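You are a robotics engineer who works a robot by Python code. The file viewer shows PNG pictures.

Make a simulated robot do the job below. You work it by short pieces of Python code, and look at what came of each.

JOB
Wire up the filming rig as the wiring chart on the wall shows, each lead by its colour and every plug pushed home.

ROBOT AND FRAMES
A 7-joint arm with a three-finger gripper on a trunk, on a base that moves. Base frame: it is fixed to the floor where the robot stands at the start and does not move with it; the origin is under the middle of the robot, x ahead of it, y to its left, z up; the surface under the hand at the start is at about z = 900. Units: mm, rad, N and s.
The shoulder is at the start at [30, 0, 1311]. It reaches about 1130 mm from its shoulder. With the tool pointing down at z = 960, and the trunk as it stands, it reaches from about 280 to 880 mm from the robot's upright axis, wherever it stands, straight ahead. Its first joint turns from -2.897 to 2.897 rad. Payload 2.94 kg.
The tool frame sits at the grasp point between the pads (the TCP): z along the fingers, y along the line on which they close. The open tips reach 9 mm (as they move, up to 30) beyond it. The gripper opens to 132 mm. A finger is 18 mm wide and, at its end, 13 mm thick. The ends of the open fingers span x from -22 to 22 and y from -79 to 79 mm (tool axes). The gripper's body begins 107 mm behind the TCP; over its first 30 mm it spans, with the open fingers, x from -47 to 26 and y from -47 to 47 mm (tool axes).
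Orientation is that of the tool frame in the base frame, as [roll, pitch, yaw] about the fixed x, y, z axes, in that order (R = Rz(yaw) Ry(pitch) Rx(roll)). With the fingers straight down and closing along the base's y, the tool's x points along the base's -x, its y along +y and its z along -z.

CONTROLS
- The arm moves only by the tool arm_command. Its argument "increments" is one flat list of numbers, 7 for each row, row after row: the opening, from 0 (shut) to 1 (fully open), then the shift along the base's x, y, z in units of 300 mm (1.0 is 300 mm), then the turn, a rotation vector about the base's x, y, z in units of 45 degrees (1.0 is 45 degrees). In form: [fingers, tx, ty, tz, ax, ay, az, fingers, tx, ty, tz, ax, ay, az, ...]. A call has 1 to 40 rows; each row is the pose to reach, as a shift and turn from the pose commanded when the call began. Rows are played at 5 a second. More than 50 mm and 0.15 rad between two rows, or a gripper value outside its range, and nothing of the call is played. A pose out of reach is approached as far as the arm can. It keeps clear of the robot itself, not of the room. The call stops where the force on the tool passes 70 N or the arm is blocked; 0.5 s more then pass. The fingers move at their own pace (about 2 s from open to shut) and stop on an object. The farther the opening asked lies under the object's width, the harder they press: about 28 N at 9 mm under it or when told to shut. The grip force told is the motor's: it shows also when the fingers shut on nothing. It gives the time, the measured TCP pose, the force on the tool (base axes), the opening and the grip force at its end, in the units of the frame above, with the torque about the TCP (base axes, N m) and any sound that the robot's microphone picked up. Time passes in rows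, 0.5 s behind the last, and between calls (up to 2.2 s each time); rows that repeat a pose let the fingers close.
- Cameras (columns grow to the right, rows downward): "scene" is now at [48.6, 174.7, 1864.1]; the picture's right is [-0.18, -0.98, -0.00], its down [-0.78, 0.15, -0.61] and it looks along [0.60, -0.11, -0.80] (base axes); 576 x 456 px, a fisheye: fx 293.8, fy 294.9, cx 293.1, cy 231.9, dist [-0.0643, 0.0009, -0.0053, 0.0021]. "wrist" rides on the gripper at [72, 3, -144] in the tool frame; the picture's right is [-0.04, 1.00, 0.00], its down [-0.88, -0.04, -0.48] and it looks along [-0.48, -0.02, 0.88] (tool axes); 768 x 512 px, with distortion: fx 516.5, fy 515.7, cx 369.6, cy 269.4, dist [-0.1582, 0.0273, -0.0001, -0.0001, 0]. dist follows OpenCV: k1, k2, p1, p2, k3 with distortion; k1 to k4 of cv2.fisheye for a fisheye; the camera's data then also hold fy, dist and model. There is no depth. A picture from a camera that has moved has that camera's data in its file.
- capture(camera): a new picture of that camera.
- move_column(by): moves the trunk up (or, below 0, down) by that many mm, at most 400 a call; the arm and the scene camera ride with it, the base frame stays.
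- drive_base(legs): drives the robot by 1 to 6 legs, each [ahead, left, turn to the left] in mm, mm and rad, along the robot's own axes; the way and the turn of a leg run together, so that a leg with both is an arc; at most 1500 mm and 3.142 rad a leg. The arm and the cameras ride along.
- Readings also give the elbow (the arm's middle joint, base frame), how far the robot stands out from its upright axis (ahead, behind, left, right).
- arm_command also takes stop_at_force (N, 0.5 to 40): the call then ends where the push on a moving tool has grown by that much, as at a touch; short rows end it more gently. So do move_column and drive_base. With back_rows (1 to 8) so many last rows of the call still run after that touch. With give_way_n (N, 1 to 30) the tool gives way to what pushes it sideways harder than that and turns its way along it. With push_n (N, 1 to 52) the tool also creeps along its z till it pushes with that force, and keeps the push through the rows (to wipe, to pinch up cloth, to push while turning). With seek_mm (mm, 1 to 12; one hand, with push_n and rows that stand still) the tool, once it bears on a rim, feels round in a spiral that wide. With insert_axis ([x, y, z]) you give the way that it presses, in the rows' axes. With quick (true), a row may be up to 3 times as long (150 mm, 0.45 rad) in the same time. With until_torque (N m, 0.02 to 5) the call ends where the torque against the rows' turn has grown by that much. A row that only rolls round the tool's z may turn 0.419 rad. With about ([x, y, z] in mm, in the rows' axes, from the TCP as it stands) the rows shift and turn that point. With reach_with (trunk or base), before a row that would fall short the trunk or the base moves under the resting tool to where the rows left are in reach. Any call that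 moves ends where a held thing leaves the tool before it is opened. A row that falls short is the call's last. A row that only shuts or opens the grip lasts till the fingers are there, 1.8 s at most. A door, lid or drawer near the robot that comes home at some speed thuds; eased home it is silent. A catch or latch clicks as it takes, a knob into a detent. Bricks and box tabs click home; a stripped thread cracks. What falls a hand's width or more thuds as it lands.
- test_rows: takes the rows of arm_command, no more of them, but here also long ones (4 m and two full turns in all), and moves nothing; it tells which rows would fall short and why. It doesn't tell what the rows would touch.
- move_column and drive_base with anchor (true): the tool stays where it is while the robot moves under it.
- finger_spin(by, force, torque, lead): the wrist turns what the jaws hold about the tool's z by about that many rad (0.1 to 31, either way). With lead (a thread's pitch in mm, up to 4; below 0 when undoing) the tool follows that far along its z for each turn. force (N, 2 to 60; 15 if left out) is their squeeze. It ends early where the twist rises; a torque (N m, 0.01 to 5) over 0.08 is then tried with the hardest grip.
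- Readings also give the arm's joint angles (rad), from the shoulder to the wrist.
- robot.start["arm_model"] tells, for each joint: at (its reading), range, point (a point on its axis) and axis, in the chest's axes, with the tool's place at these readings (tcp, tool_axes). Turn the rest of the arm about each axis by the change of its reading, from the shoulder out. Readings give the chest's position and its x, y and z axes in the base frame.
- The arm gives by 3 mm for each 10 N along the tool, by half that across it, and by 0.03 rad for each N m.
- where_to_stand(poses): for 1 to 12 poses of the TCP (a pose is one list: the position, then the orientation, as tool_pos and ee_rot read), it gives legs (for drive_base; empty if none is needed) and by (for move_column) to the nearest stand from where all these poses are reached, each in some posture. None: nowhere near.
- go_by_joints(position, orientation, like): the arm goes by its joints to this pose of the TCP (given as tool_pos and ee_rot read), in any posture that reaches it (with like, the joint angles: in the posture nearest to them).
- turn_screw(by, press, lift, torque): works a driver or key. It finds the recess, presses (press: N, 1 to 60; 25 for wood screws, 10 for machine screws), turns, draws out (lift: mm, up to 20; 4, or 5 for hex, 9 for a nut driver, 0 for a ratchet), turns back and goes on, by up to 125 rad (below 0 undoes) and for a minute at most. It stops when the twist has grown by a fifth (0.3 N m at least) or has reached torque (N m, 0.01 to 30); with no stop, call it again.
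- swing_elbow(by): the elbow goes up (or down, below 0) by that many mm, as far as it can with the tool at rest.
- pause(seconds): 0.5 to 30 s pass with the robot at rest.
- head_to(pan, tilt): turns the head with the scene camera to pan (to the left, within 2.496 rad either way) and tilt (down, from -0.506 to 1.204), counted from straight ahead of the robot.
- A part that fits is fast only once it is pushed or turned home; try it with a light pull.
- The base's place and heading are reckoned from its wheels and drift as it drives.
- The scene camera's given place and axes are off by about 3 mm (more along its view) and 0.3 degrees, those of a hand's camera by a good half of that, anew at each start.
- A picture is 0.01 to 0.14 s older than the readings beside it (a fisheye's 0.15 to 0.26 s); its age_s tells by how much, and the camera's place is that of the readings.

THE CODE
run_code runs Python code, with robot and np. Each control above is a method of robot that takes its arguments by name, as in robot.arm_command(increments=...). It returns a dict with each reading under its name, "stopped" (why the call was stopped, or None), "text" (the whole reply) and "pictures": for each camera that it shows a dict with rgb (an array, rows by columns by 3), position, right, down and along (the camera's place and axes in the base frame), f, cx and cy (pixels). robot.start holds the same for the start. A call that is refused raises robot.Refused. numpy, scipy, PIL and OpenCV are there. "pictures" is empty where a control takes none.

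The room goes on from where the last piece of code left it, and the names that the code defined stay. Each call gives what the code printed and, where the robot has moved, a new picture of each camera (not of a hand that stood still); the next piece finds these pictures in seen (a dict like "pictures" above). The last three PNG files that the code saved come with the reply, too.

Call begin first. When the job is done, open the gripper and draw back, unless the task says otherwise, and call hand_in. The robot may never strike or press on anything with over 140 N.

Request:
begin()

```text
The code runs in /workdir/runs/start0.
clock: 0.0
tool_pos: [402.0, -296.0, 1277.6]
ee_rot: [-3.14, -0.001, 3.141]
wrist_force: [-0.4, -0.4, 0.2]
ft_torque: [0.0, -0.02, 0.0]
opening: 131.8
finger_force: 0.0
joint angles: [0.677, -0.031, 0.344, 1.829, 0.002, 0.998, -0.679]
elbow: [111.1, -65.2, 1734.2]
trunk travel left (down, up): [-375.0, 165.0]
robot x, y, heading: [-0.1, 2.1, -0.006]
stands out: [466.0, 270.0, 272.0, 385.0]
chest position: [3.4, -1.4, 1309.5]
chest axes: [[1.0, 0.0, -0.0028], [0.0, 1.0, 0.0009], [0.0028, -0.0009, 1.0]]
head pan, tilt: [-0.183, 0.916]
at 0 s; pictures: scene, wrist
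```

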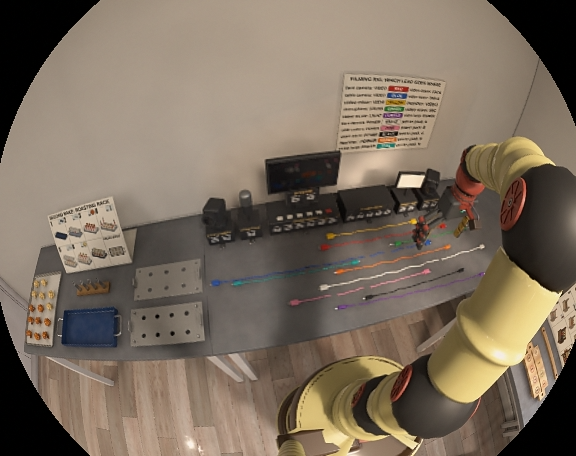

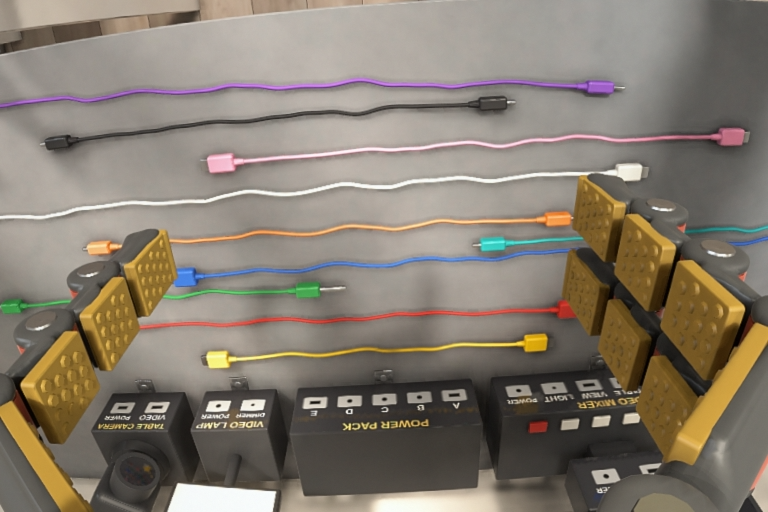

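```python
import cv2, json
from PIL import Image
s=robot.start
for k,v in s.items():
    if k=='pictures':
        for c,p in v.items():
            print(c,{kk:(vv if kk!='rgb' else vv.shape) for kk,vv in p.items()})
    elif k!='text': print(k,v)
def save(img,name,box=None,scale=1):
    if box is not None:
        x0,y0,x1,y1=box; img=img[y0:y1,x0:x1]
    if scale!=1: img=cv2.resize(img,None,fx=scale,fy=scale,interpolation=cv2.INTER_CUBIC)
    Image.fromarray(np.ascontiguousarray(img)).save(name)
save(s['pictures']['scene']['rgb'],'a.png',(320,60,460,170),7)
save(s['pictures']['scene']['rgb'],'b.png',(190,140,510,330),4)
```

```text
stopped None
clock 0.0
tool_pos [402.0, -296.0, 1277.6]
ee_rot [-3.14, -0.001, 3.141]
wrist_force [-0.4, -0.4, 0.2]
ft_torque [0.0, -0.02, 0.0]
opening 131.8
finger_force 0.0
joint angles [0.677, -0.031, 0.344, 1.829, 0.002, 0.998, -0.679]
elbow [111.1, -65.2, 1734.2]
trunk travel left (down, up) [-375.0, 165.0]
robot x, y, heading [-0.1, 2.1, -0.006]
stands out [466.0, 270.0, 272.0, 385.0]
chest position [3.4, -1.4, 1309.5]
chest axes [[1.0, 0.0, -0.0028], [0.0, 1.0, 0.0009], [0.0028, -0.0009, 1.0]]
head pan, tilt [-0.183, 0.916]
scene {'position': array([  48.6,  174.7, 1864.1]), 'right': array([-1.830e-01, -9.831e-01, -4.000e-04]), 'down': array([-0.7821,  0.1458, -0.6058]), 'along': array([ 0.5956, -0.1106, -0.7956]), 'f': 293.8, 'cx': 293.1, 'cy': 231.9, 'fy': 294.9, 'dist': array([-0.0643,  0.0009, -0.0053,  0.0021]), 'model': 'fisheye', 'age_s': 0.164, 'rgb': (456, 576, 3)}
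wrist {'position': array([ 328.7, -293.5, 1421.2]), 'right': array([0.044 , 0.9991, 0.001 ]), 'down': array([ 0.8792, -0.0392,  0.4749]), 'along': array([ 0.4744, -0.0202, -0.8801]), 'f': 516.5, 'cx': 369.6, 'cy': 269.4, 'fy': 515.7, 'dist': array([-1.582e-01,  2.730e-02, -1.000e-04, -1.000e-04,  0.000e+00]), 'model': 'radial', 'age_s': 0.048, 'rgb': (512, 768, 3)}
arm_model {'at': [0.67789, -0.03142, 0.34383, 1.82876, 0.00122, 0.99903, -0.67858], 'range': [[-2.86234, 2.86234], [-1.46608, 2.05949], [-0.45379, 1.65806], [0.03491, 2.56563], [-2.86234, 2.86234], [-2.00713, 2.00713], [-3.00197, 3.00197]], 'point': [[26.8, 1.0, -176.9], [26.3, 1.2, 1.1], [20.2, 5.8, 224.6], [103.9, -61.9, 424.9], [208.1, -145.8, 389.0], [392.6, -294.1, 238.1], [392.9, -294.2, 168.1]], 'axis': [[0.0028, -0.0009, -1.0], [0.6271, 0.7789, 0.0011], [0.6271, 0.7789, 0.0011], [0.6271, 0.7789, 0.0011], [0.6572, -0.5284, -0.5375], [0.6276, 0.7785, 0.0021], [0.0046, -0.001, -1.0]], 'slides': [False, False, False, False, False, False, False], 'tcp': [393.8, -294.3, -29.9], 'tool_axes': [[-1.0, 0.0, -0.0046], [0.0, 1.0, -0.001], [0.0046, -0.001, -1.0]]}
at 0 s; pictures: a.png, b.png
```

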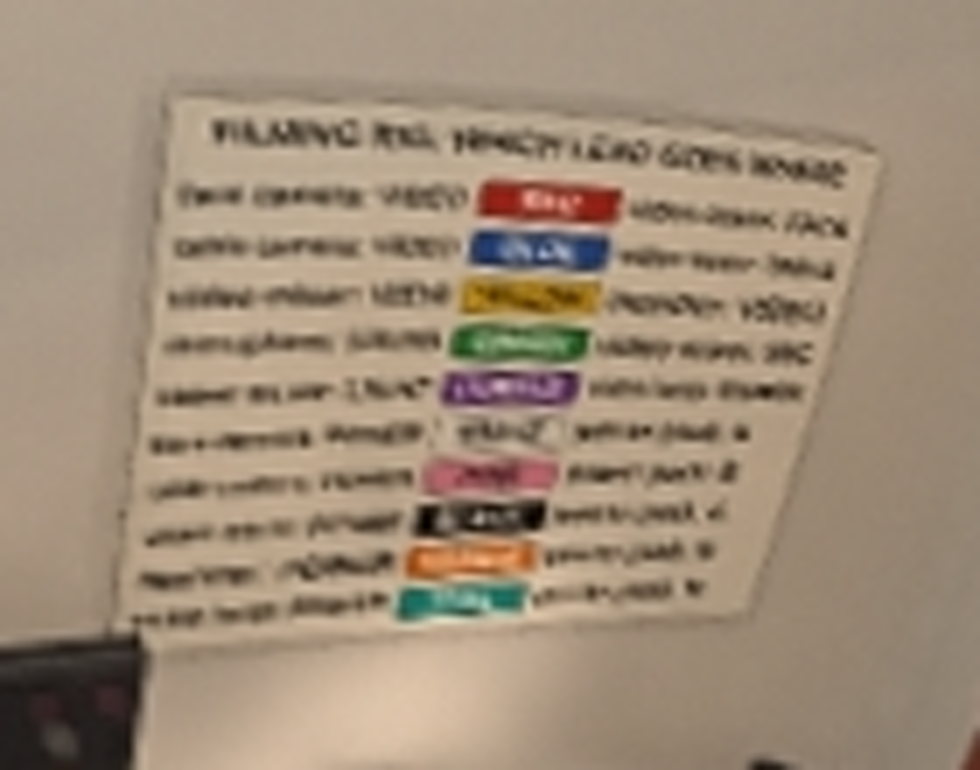

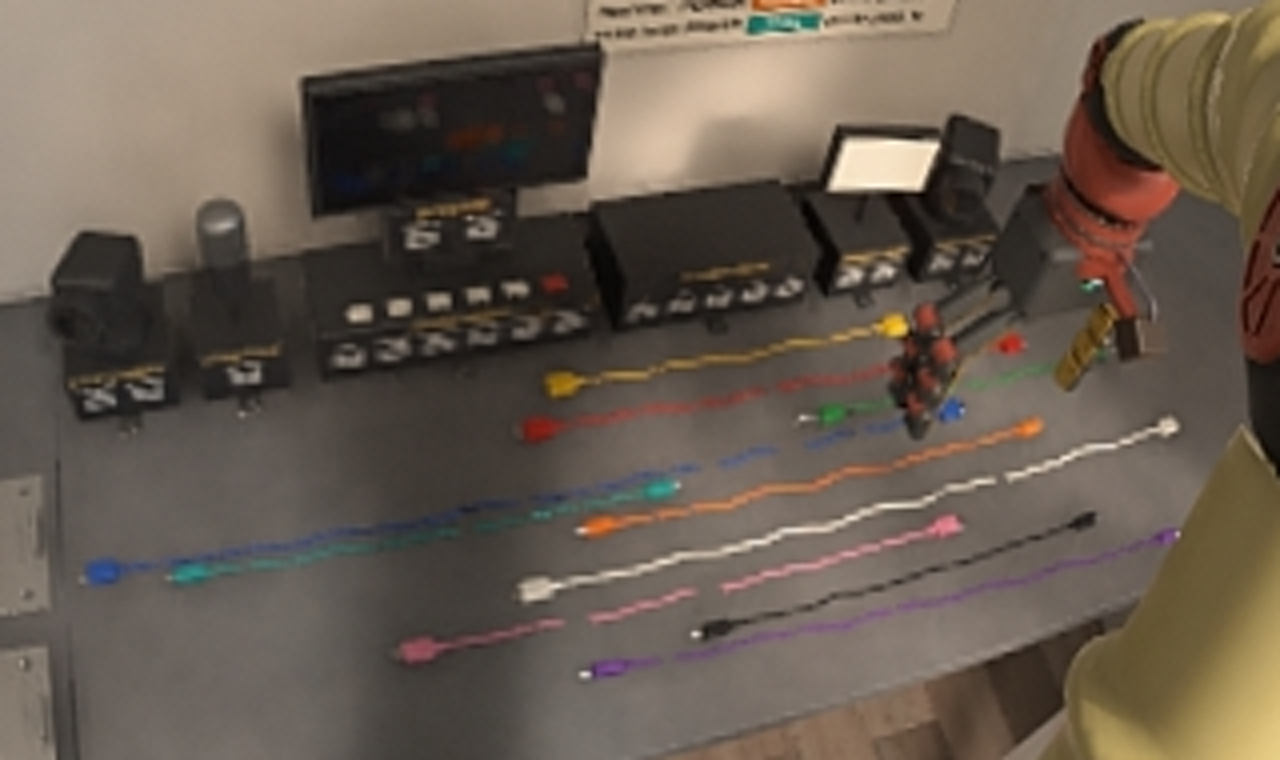

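```python
from scipy.spatial.transform import Rotation as Rot, Slerp
import time
np.set_printoptions(precision=2,suppress=True,linewidth=150)
def camR(p): 
    R=np.array([p['right'],p['down'],p['along']],float).T
    u,_,vt=np.linalg.svd(R); return u@vt
def camK(p): return np.array([[p['f'],0,p['cx']],[0,p.get('fy',p['f']),p['cy']],[0,0,1.]])
def rays(p,uv):
    uv=np.array(uv,float).reshape(-1,1,2)
    if p['model']=='fisheye': n=cv2.fisheye.undistortPoints(uv,camK(p),np.array(p['dist'],float))
    else: n=cv2.undistortPointsIter(uv,camK(p),np.array(p['dist'],float),None,None,(cv2.TERM_CRITERIA_COUNT|cv2.TERM_CRITERIA_EPS,50,1e-9))
    n=n.reshape(-1,2); d=np.c_[n,np.ones(len(n))]@camR(p).T
    return d/np.linalg.norm(d,axis=1,keepdims=True)
def onplane(p,uv,val=900,ax=2):
    d=rays(p,uv); o=np.array(p['position'],float)
    t=(val-o[ax])/d[:,ax]; return o+d*t[:,None]
def proj(p,X):
    X=np.array(X,float).reshape(-1,3); c=(X-np.array(p['position'],float))@camR(p)
    if p['model']=='fisheye':
        uv,_=cv2.fisheye.projectPoints(c.reshape(-1,1,3),np.zeros(3),np.zeros(3),camK(p),np.array(p['dist'],float))
    else:
        uv,_=cv2.projectPoints(c.reshape(-1,1,3),np.zeros(3),np.zeros(3),camK(p),np.array(p['dist'],float))
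    return uv.reshape(-1,2)
def tri(obs):
    A=np.zeros((3,3));b=np.zeros(3)
    for p,uv in obs:
        d=rays(p,uv)[0];M=np.eye(3)-np.outer(d,d);A+=M;b+=M@np.array(p['position'],float)
    X=np.linalg.solve(A,b)
    return X,[np.linalg.norm(proj(p,X)[0]-np.array(uv)) for p,uv in obs]
P0=s['pictures']
w=P0['wrist'];sc=P0['scene']
for n,a,b in [('yellowL',(536,343),(190+562/4,140+385/4)),('yellowR',(217,359),(190+892/4,140+326/4)),('pinkL',(732,137),(190+417/4,140+651/4)),('pinkR',(220,163),(190+945/4,140+526/4)),('blackR',(58,143),(190+1082/4,140+520/4)),('A',(454,397),(190+643/4,140+312/4)),('E',(315,404),(190+792/4,140+287/4))]:
    print(n,tri([(w,a),(sc,np.array(b)-0.375)]))
print(onplane(sc,[(215,283),(484,273),(336,308),(190+100/4,140+400/4),(190+960/4,140+260/4),(260,345),(400,315),(200,215),(445,180)]))
```

```text
yellowL (array([ 716.96, -102.58,  909.48]), [np.float64(0.7893852480167216), np.float64(0.24215185243863224)])
yellowR (array([ 734.28, -509.23,  896.54]), [np.float64(0.5554201665637721), np.float64(0.1570636339230462)])
pinkL (array([459.83,  96.  , 905.01]), [np.float64(0.7170861027982232), np.float64(0.21787655165016867)])
pinkR (array([ 476.66, -458.61,  894.79]), [np.float64(0.4036560897219875), np.float64(0.09798608193758666)])
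blackR (array([ 443.07, -642.94,  886.05]), [np.float64(0.906175679118306), np.float64(0.19585063352046864)])
A (array([ 777.89, -206.23,  932.4 ]), [np.float64(1.2782983107579458), np.float64(0.3805768847665781)])
E (array([ 775.24, -380.85,  940.64]), [np.float64(0.37003420692449723), np.float64(0.1043936799394923)])
[[ 586.71  375.15  900.  ]
 [ 386.33 -759.14  900.  ]
 [ 409.68  -47.15  900.  ]
 [ 788.42  367.6   900.  ]
 [ 809.85 -651.76  900.  ]
 [ 322.76  237.2   900.  ]
 [ 324.69 -273.9   900.  ]
 [ 941.18  436.05  900.  ]
 [ 970.61 -854.75  900.  ]]
at 0 s; pictures: none, as the robot has not moved
```

```python
ST={'r':robot.start,'grip':1.0}
def upd(r):
    if 'tool_pos' in r: ST['r']=r
    return r
def pos(): return np.array(ST['r']['tool_pos'],float)
def rotm(): return Rot.from_euler('xyz',ST['r']['ee_rot']).as_matrix()
RD=np.diag([-1.,1,-1])
def RR(yaw=0,pitch=0,roll=0):
    # yaw deg about z; pitch deg: fingers lean toward tool -x (camera look dir)
    return (Rot.from_euler('z',yaw,degrees=True)*Rot.from_euler('x',roll,degrees=True)*Rot.from_euler('y',-pitch,degrees=True)).as_matrix()@RD
def brief(r):
    print('t',r.get('clock'),'pos',r['tool_pos'],'rot',r['ee_rot'],'F',r['wrist_force'],'T',r['ft_torque'],'op',r['opening'],'ff',r['finger_force'],'stop',r['stopped'], ('SOUND '+str([ (k,v) for k,v in r.items() if 'sound' in k or 'hear' in k])) if any(('sound' in k or 'hear' in k) for k in r) else '')
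def mkrows(wps,g=None,step=40,ast=0.12,p0=None,R0=None):
    p0=pos() if p0 is None else p0; R0=rotm() if R0 is None else R0
    g=ST['grip'] if g is None else g
    rows=[];pp=p0;Rp=R0
    for (p,R) in wps:
        p=pp if p is None else np.array(p,float); R=Rp if R is None else R
        rv=Rot.from_matrix(R@Rp.T).as_rotvec()
        n=max(1,int(np.ceil(max(np.linalg.norm(p-pp)/step,np.linalg.norm(rv)/ast))))
        for i in range(1,n+1):
            t=i/n; pi=pp+(p-pp)*t; Ri=Rot.from_rotvec(rv*t).as_matrix()@Rp
            rows.append([g,*((pi-p0)/300),*(Rot.from_matrix(Ri@R0.T).as_rotvec()/(np.pi/4))])
        pp,Rp=p,R
    return rows
def flat(rows): return [float(x) for r in rows for x in r]
def go(p=None,R=None,g=None,step=40,ast=0.12,via=[],hold=1,quiet=False,**kw):
    if g is not None: ST['grip']=g
    rows=mkrows(list(via)+[(p,R)],None,step,ast)
    rows+= [rows[-1]]*hold
    assert len(rows)<=40,len(rows)
    r=upd(robot.arm_command(increments=flat(rows),**kw))
    if not quiet or r['stopped']: brief(r)
    return r
def test(p,R):
    r=robot.test_rows(increments=flat(mkrows([(p,R)],None,120,0.4)))
    print(r['text']); return r
def cap(c='wrist'):
    r=robot.capture(camera=c); return r['pictures'][c]
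test([560,-380,1330],RR(0,55))
r=go([560,-380,1330],RR(0,55))
print(r['text'])
p=cap(); save(p['rgb'][::-1,::-1],'a.png',None,2)
```

```text
every row is in reach
t 3.2 pos [557.6, -379.3, 1329.6] rot [-3.14, 0.961, -3.135] F [-0.5, 0.2, -0.7] T [0.02, -0.01, -0.01] op 131.8 ff 0.2 stop None 
clock: 3.2
tool_pos: [557.6, -379.3, 1329.6]
ee_rot: [-3.14, 0.961, -3.135]
wrist_force: [-0.5, 0.2, -0.7]
ft_torque: [0.02, -0.01, -0.01]
opening: 131.8
finger_force: 0.2
joint angles: [0.892, -0.093, 0.639, 1.677, 1.354, 0.714, -1.908]
elbow: [113.2, -104.0, 1702.1]
joints allow a turn about the tool's z of: [4.887, -1.396]
trunk travel left (down, up): [-375.0, 165.0]
robot x, y, heading: [-0.1, 2.1, -0.006]
stands out: [577.0, 270.0, 271.0, 467.0]
chest position: [3.2, -1.9, 1309.5]
chest axes: [[1.0, 0.0, -0.0027], [0.0, 1.0, 0.0013], [0.0027, -0.0013, 1.0]]
head pan, tilt: [-0.183, 0.916]
at 3 s; pictures: scene, wrist, a.png
```

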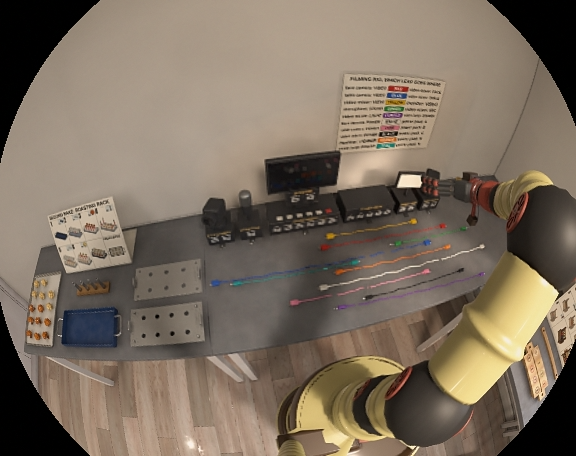

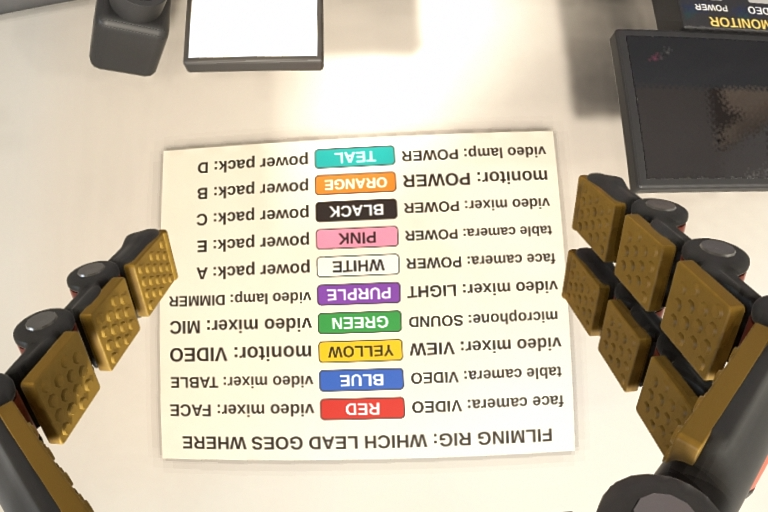

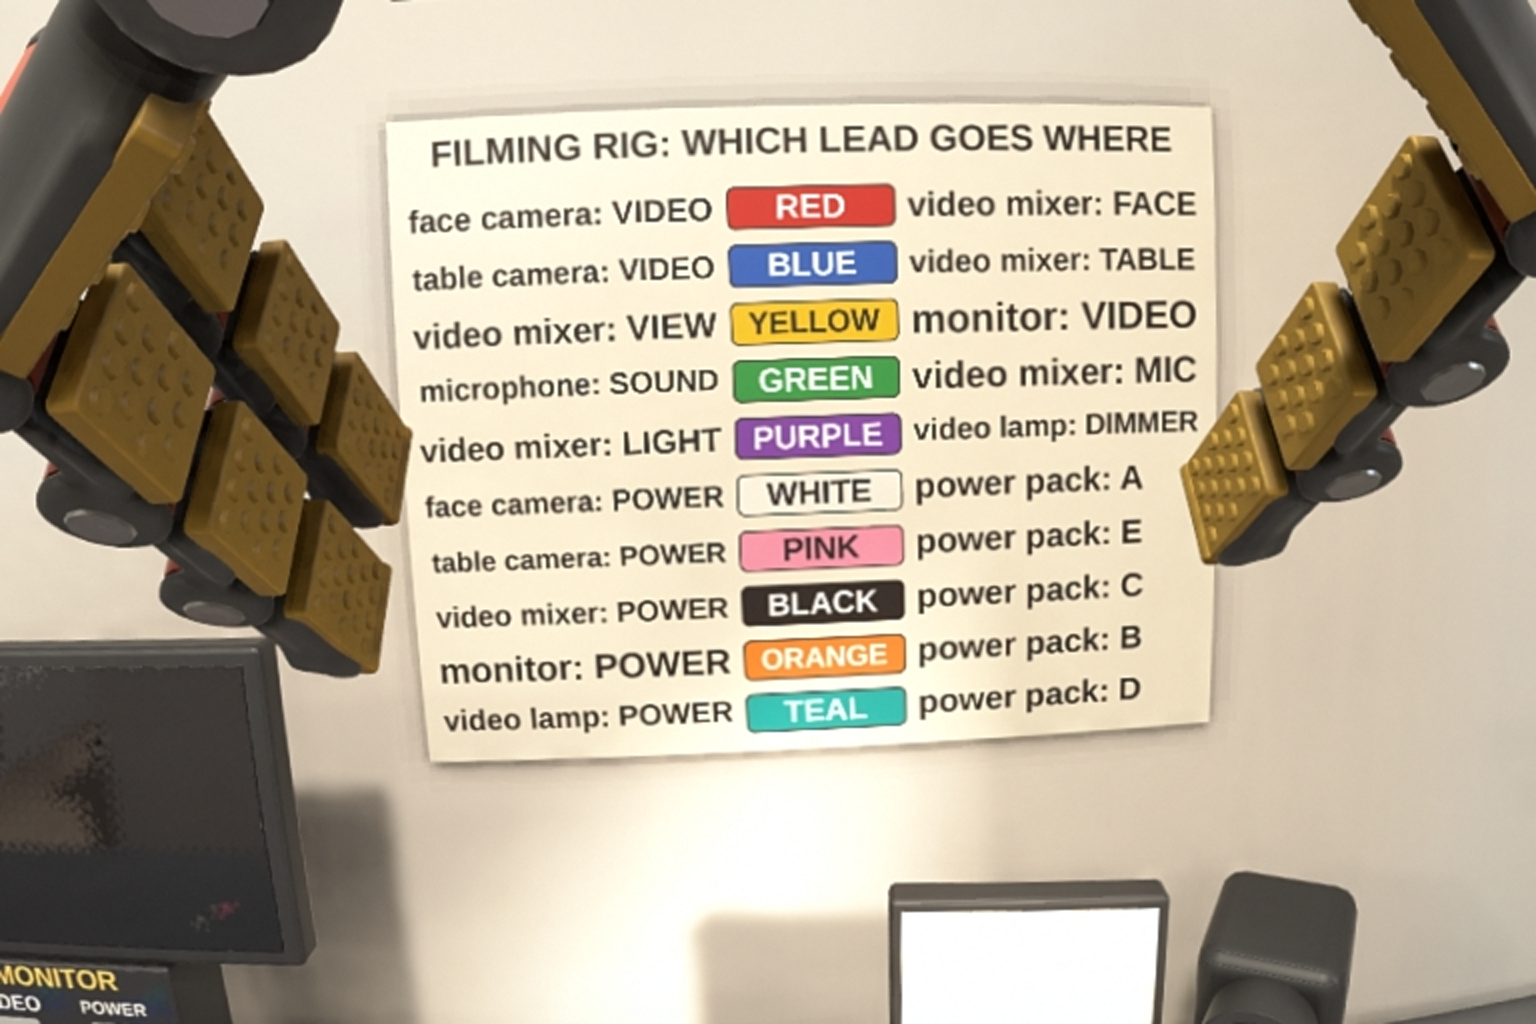

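```python
PIC={}
def up(p): return np.ascontiguousarray(p['rgb'][::-1,::-1])
test([680,-520,1020],RR(0,30))
r=go([680,-520,1020],RR(0,30),via=[([600,-480,1120],RR(0,30))])
PIC['s1']=cap(); save(up(PIC['s1']),'a.png',None,2)
r=go([680,-300,1020],RR(0,30))
PIC['s2']=cap(); save(up(PIC['s2']),'b.png',None,2)
r=go([680,-20,1020],RR(0,30))
PIC['s3']=cap(); save(up(PIC['s3']),'c.png',None,2)
```

```text
every row is in reach
t 6.0 pos [680.0, -520.8, 1020.8] rot [3.14, 0.524, 3.138] F [-0.3, -0.5, 0.0] T [0.0, -0.01, 0.02] op 131.8 ff 0.0 stop None 
t 7.9 pos [681.2, -299.8, 1020.0] rot [3.14, 0.524, 3.136] F [0.4, -0.8, -0.2] T [0.02, 0.03, -0.01] op 131.8 ff 0.0 stop None 
t 10.5 pos [678.1, -20.7, 1018.1] rot [-3.138, 0.525, -3.137] F [1.0, 0.7, -0.4] T [-0.02, 0.02, -0.03] op 131.8 ff 0.1 stop None
at 11 s; pictures: scene, wrist, a.png, b.png, c.png
```

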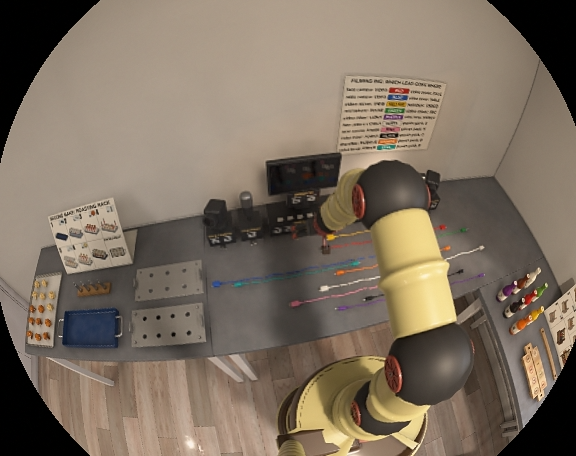

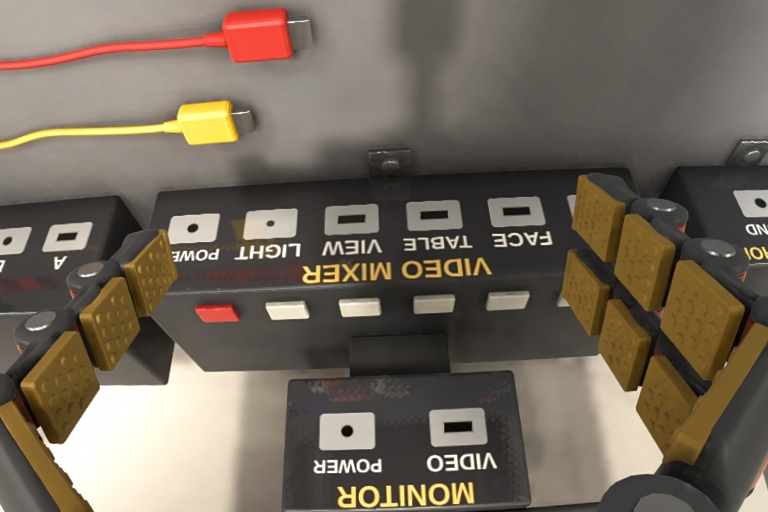

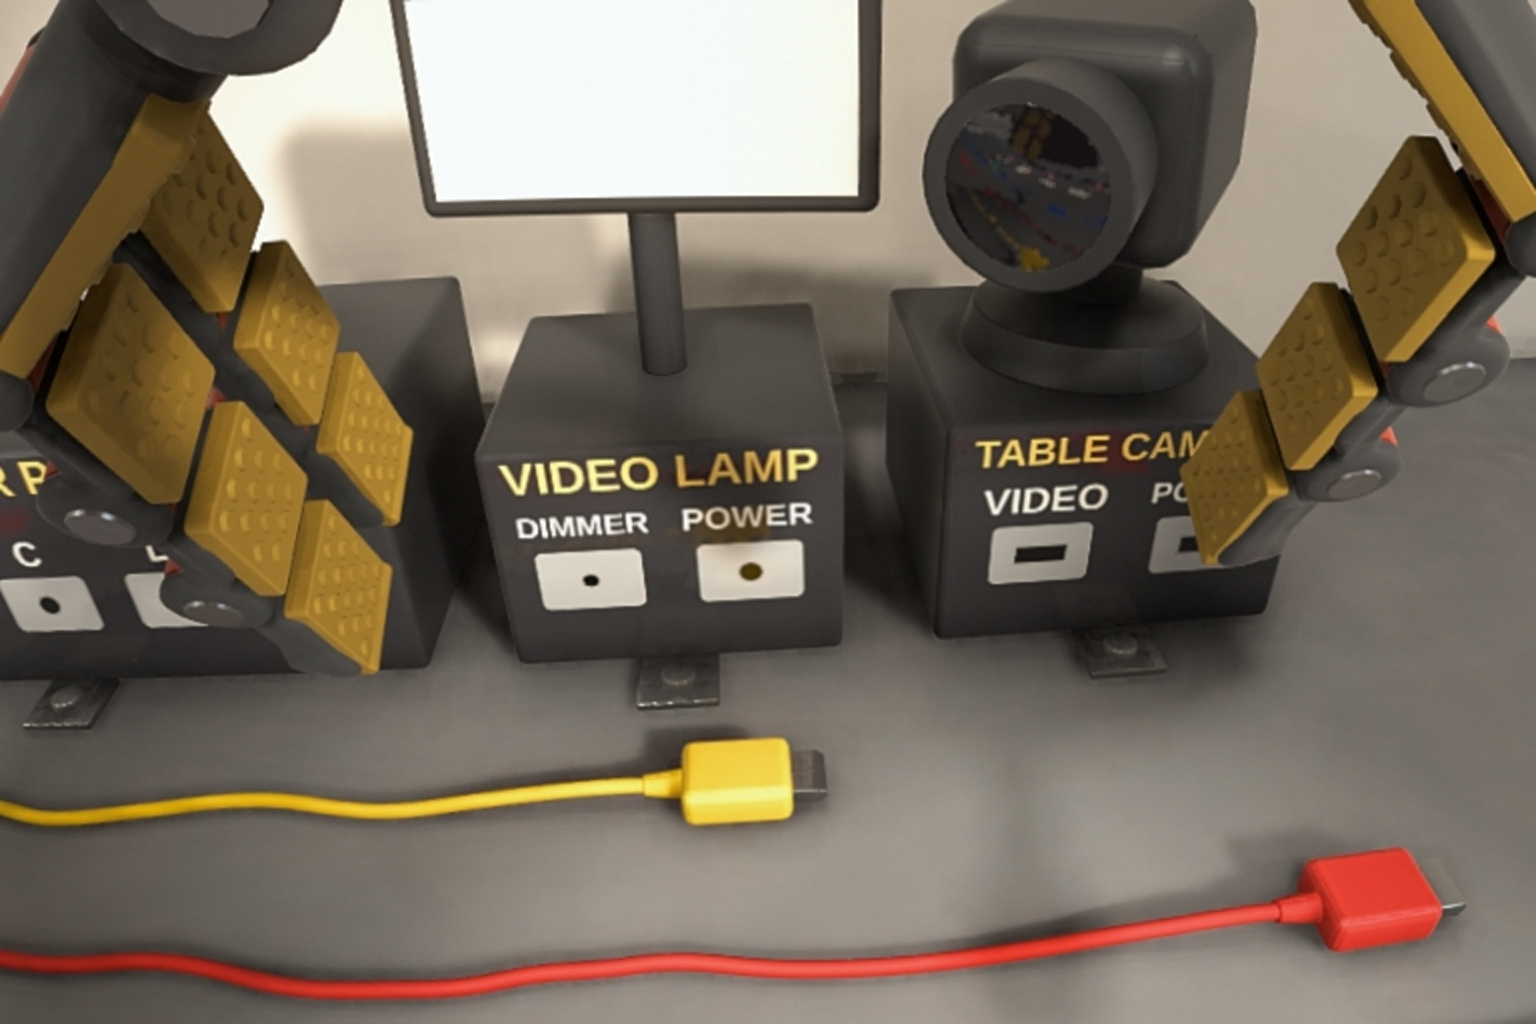

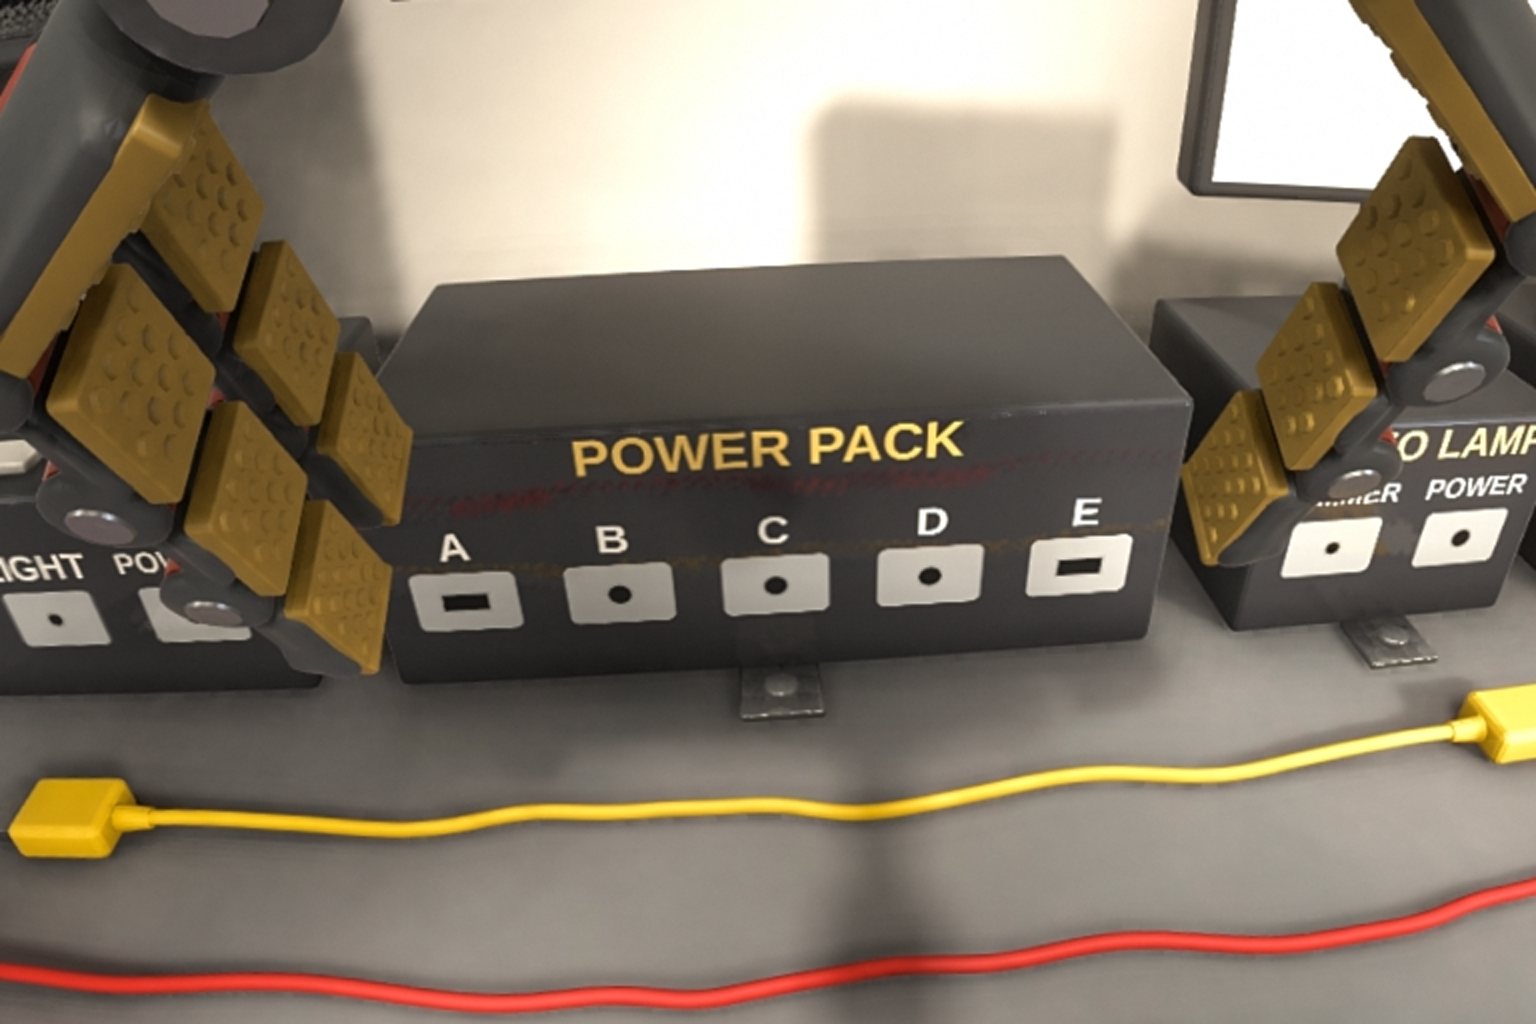

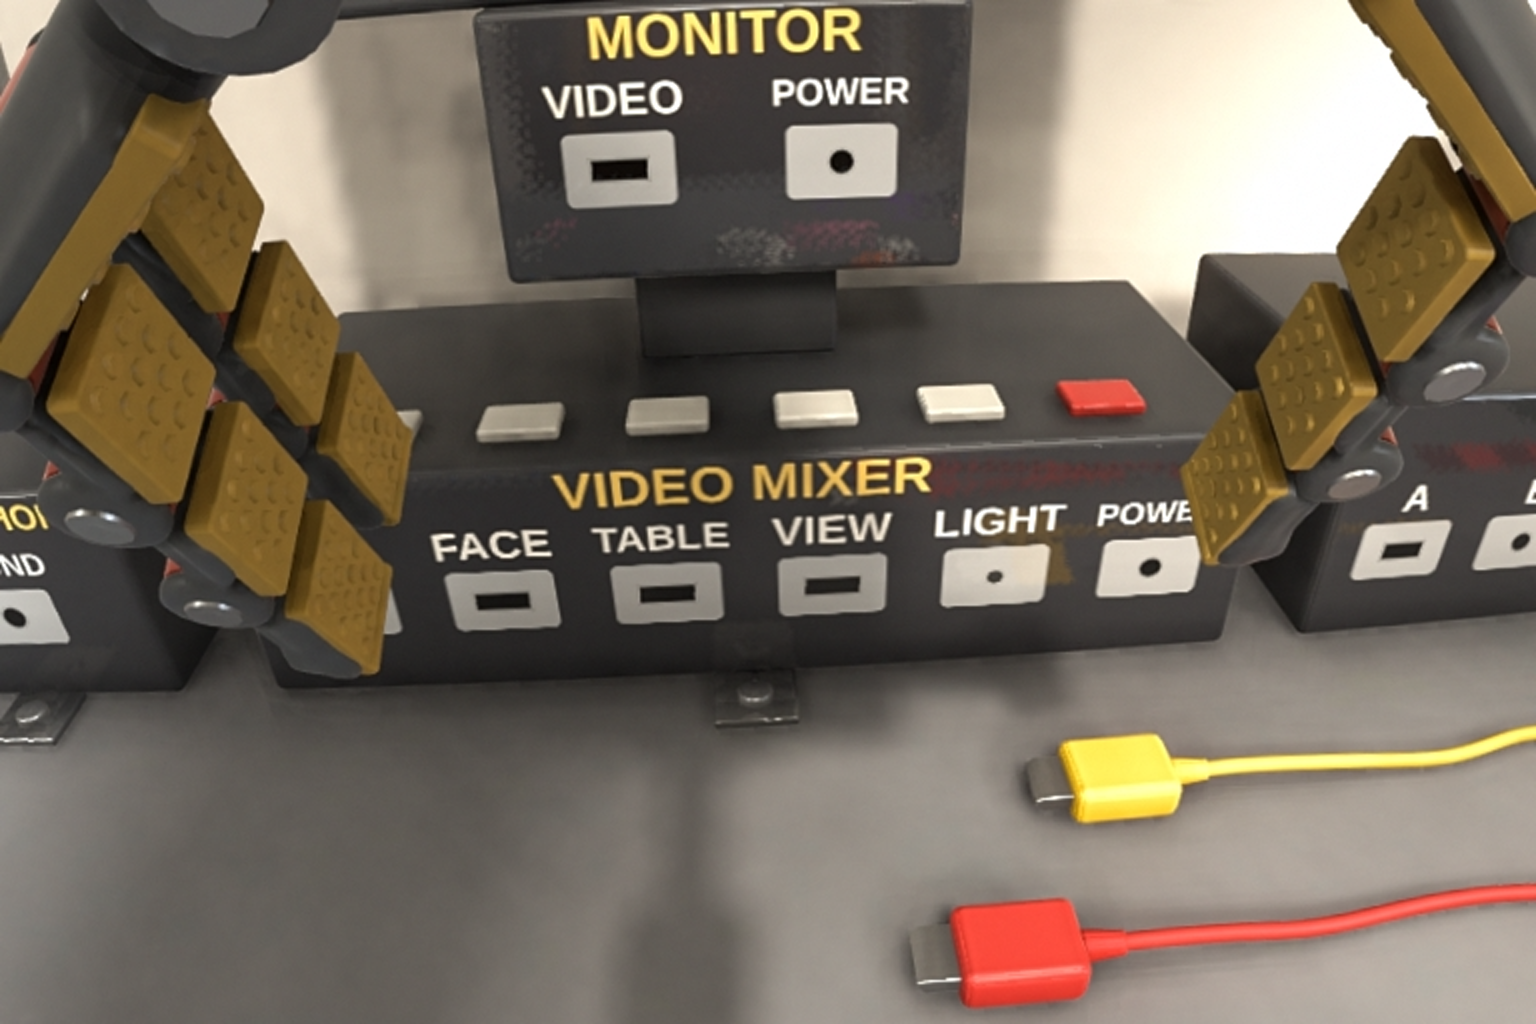

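```python
r=go([670,150,1020],RR(0,30))
PIC['s4']=cap(); save(up(PIC['s4']),'a.png',None,2)
r=go([660,320,1020],RR(0,30))
PIC['s5']=cap(); save(up(PIC['s5']),'b.png',None,2)
r=go([480,200,1150],RR(0,-5))
PIC['o1']=cap(); save(up(PIC['o1']),'c.png',None,2)
```

```text
t 12.2 pos [670.5, 151.9, 1020.5] rot [-3.138, 0.524, -3.139] F [0.5, -1.1, -0.6] T [0.02, 0.03, -0.02] op 131.8 ff 0.0 stop None 
t 13.8 pos [660.4, 317.0, 1022.0] rot [3.138, 0.516, 3.14] F [0.4, 0.2, 0.8] T [0.02, 0.0, 0.0] op 131.8 ff 0.1 stop None 
t 15.4 pos [573.6, 259.6, 1082.8] rot [-3.139, 0.229, 3.136] F [-0.5, -0.5, -0.3] T [0.02, 0.0, 0.01] op 131.8 ff 0.1 stop None
at 15 s; pictures: scene, wrist, a.png, b.png, c.png
```

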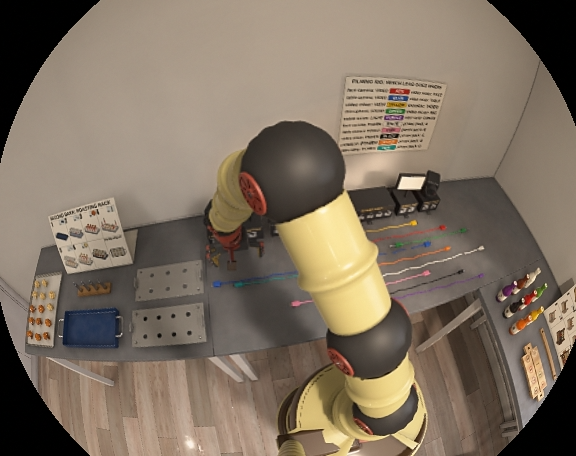

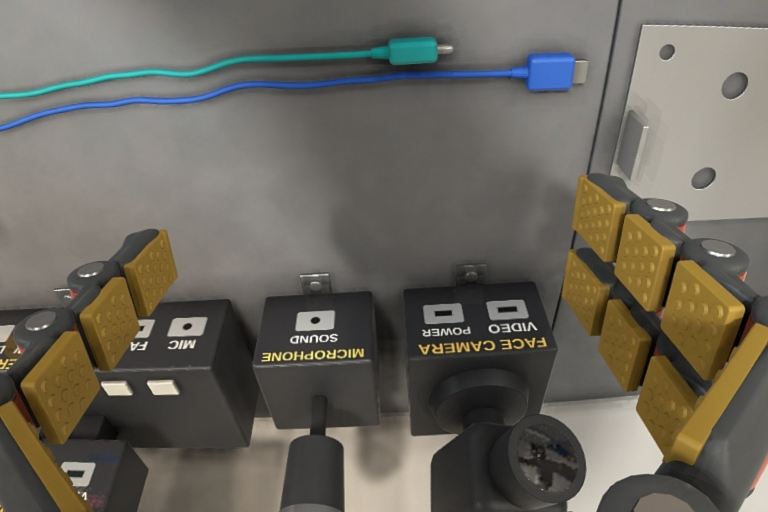

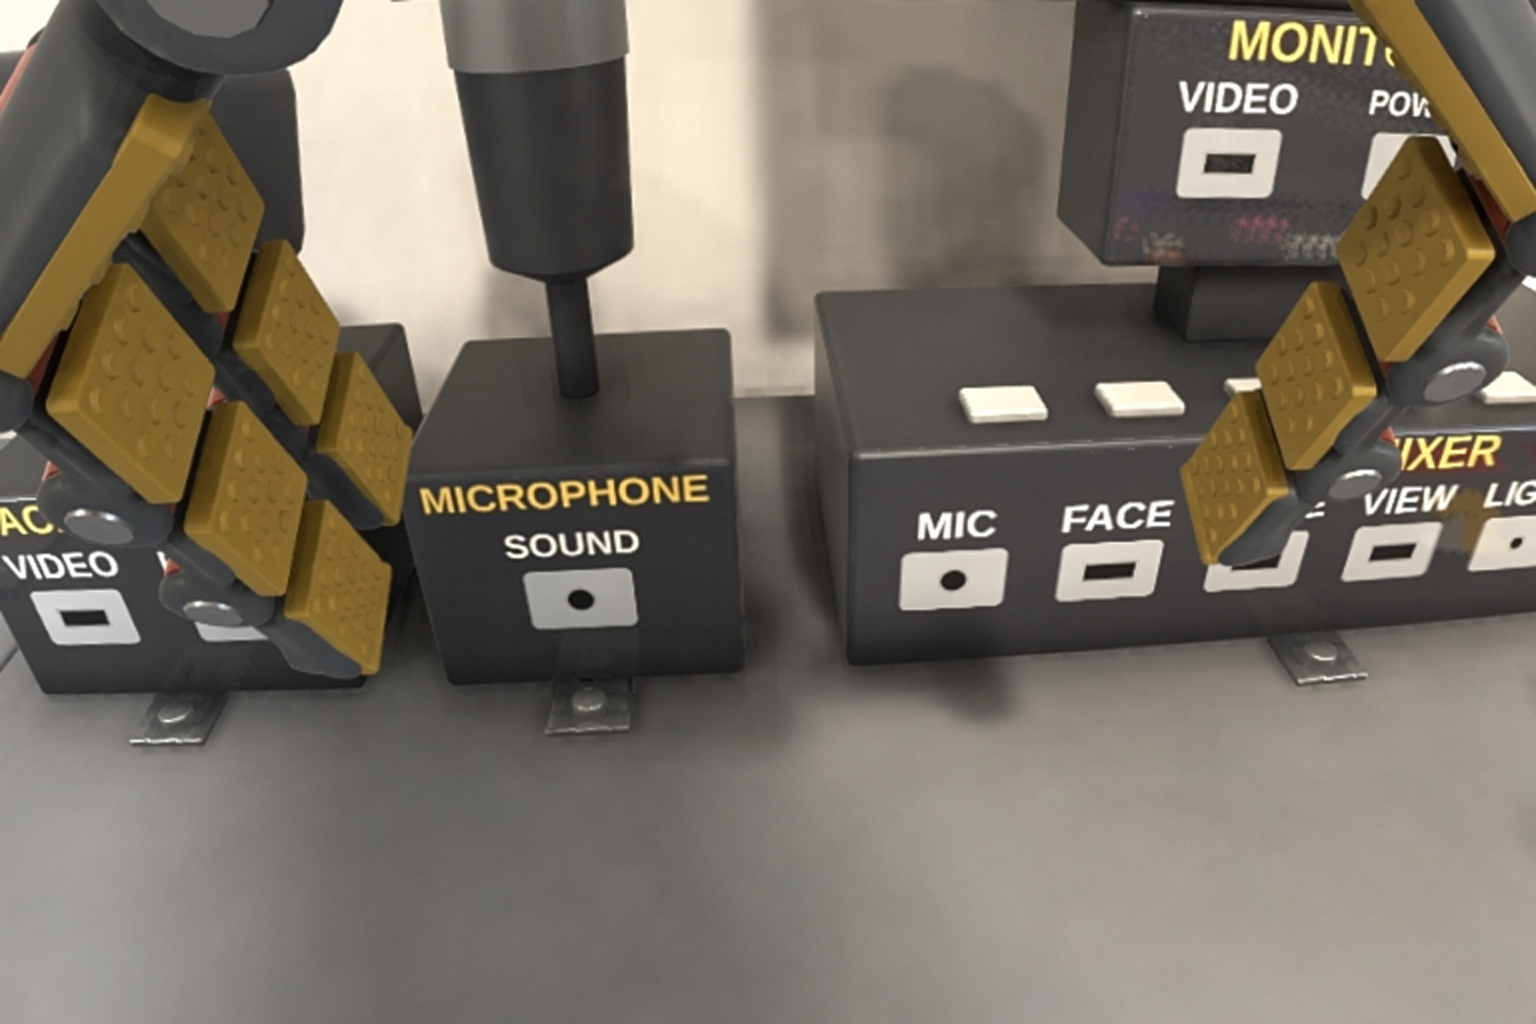

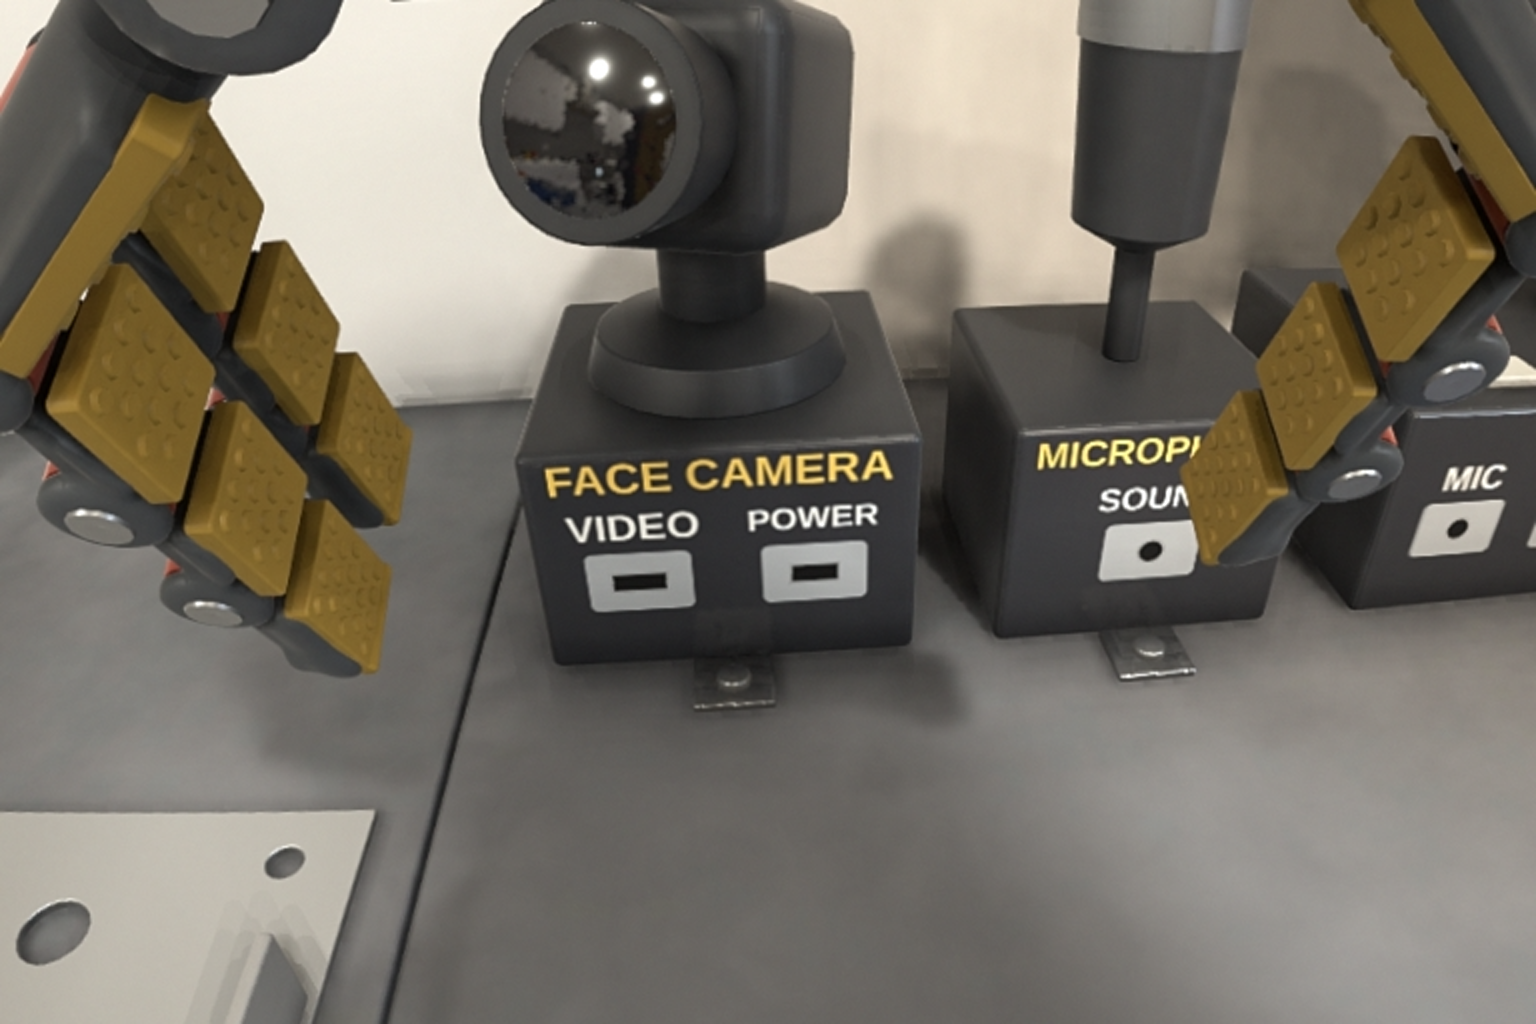

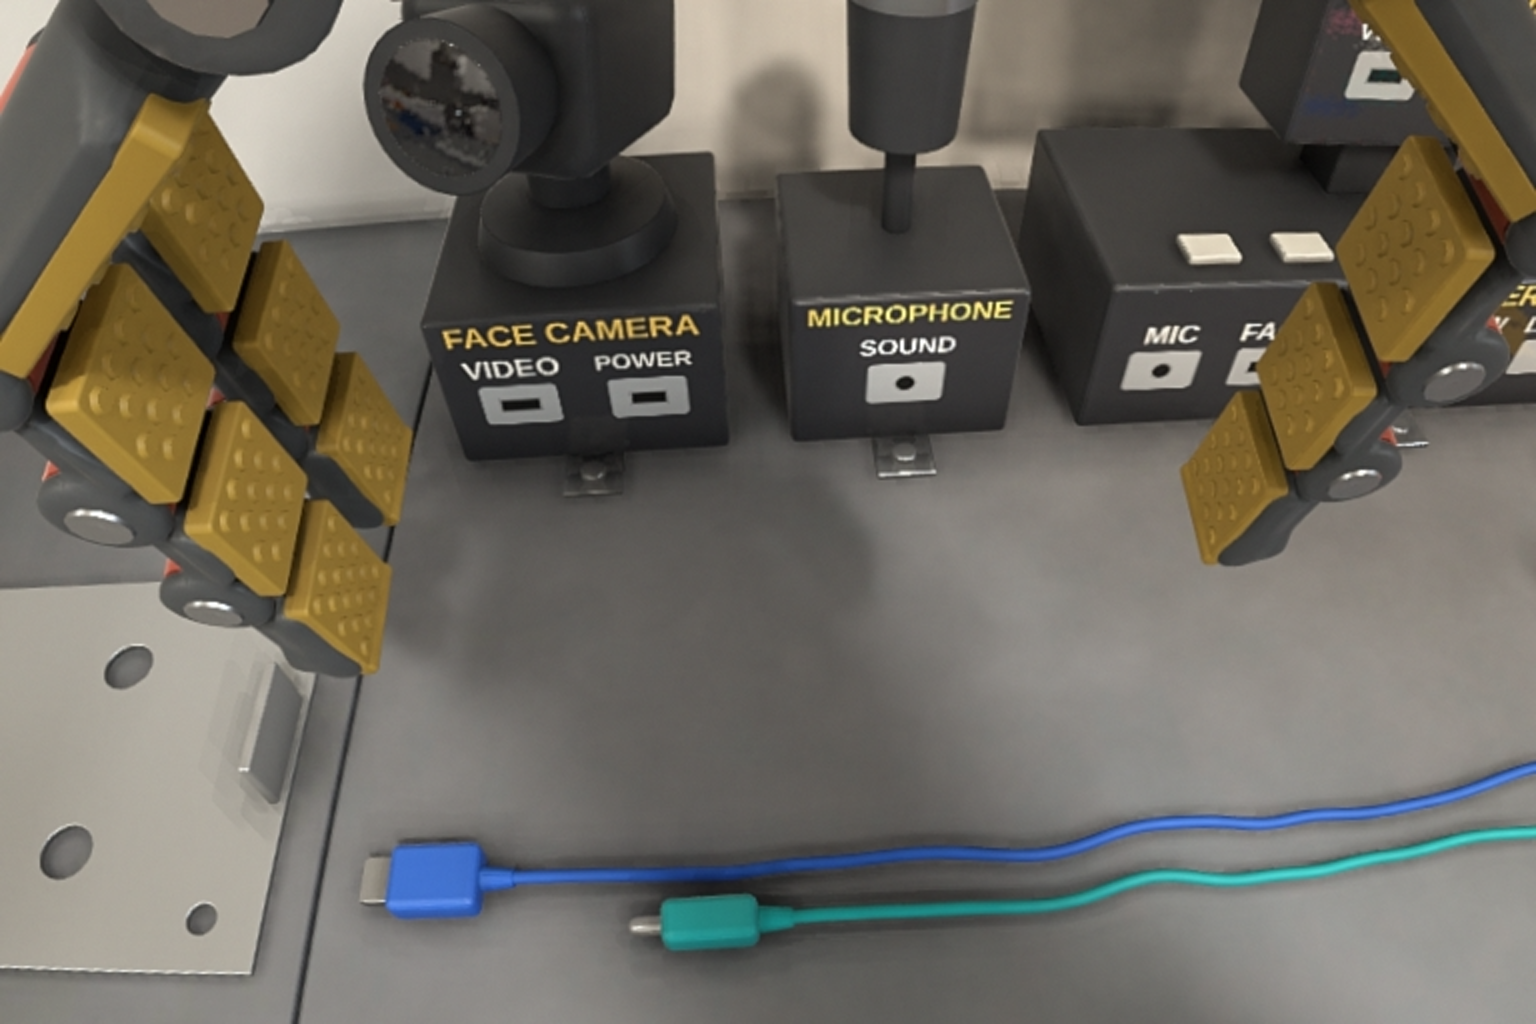

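```python
print(r['text']); print(r.keys())
```

```text
clock: 15.4
tool_pos: [573.6, 259.6, 1082.8]
ee_rot: [-3.139, 0.229, 3.136]
wrist_force: [-0.5, -0.5, -0.3]
ft_torque: [0.02, 0.0, 0.01]
opening: 131.8
finger_force: 0.1
joint angles: [-0.494, 0.559, 0.045, 1.955, 2.852, -0.391, -2.386]
elbow: [276.7, 132.6, 1675.4]
out of reach, approached as far as the arm can: row 4 (row 4: joint 5 at its end (1 is at the shoulder); short by 20.0 mm and 0.052 rad)
joints allow a turn about the tool's z of: [5.411, -0.524]
trunk travel left (down, up): [-383.0, 157.0]
robot x, y, heading: [-0.1, 2.1, -0.006]
stands out: [598.0, 270.0, 349.0, 270.0]
chest position: [7.5, 3.8, 1319.8]
chest axes: [[1.0, 0.0, -0.0047], [0.0, 1.0, -0.003], [0.0047, 0.003, 1.0]]
head pan, tilt: [-0.183, 0.916]
dict_keys(['stopped', 'text', 'clock', 'tool_pos', 'ee_rot', 'wrist_force', 'ft_torque', 'opening', 'finger_force', 'joint angles', 'elbow', 'out of reach, approached as far as the arm can', "joints allow a turn about the tool's z of", 'trunk travel left (down, up)', 'robot x, y, heading', 'stands out', 'chest position', 'chest axes', 'head pan, tilt', 'pictures'])
at 15 s; pictures: none, as the robot has not moved
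```

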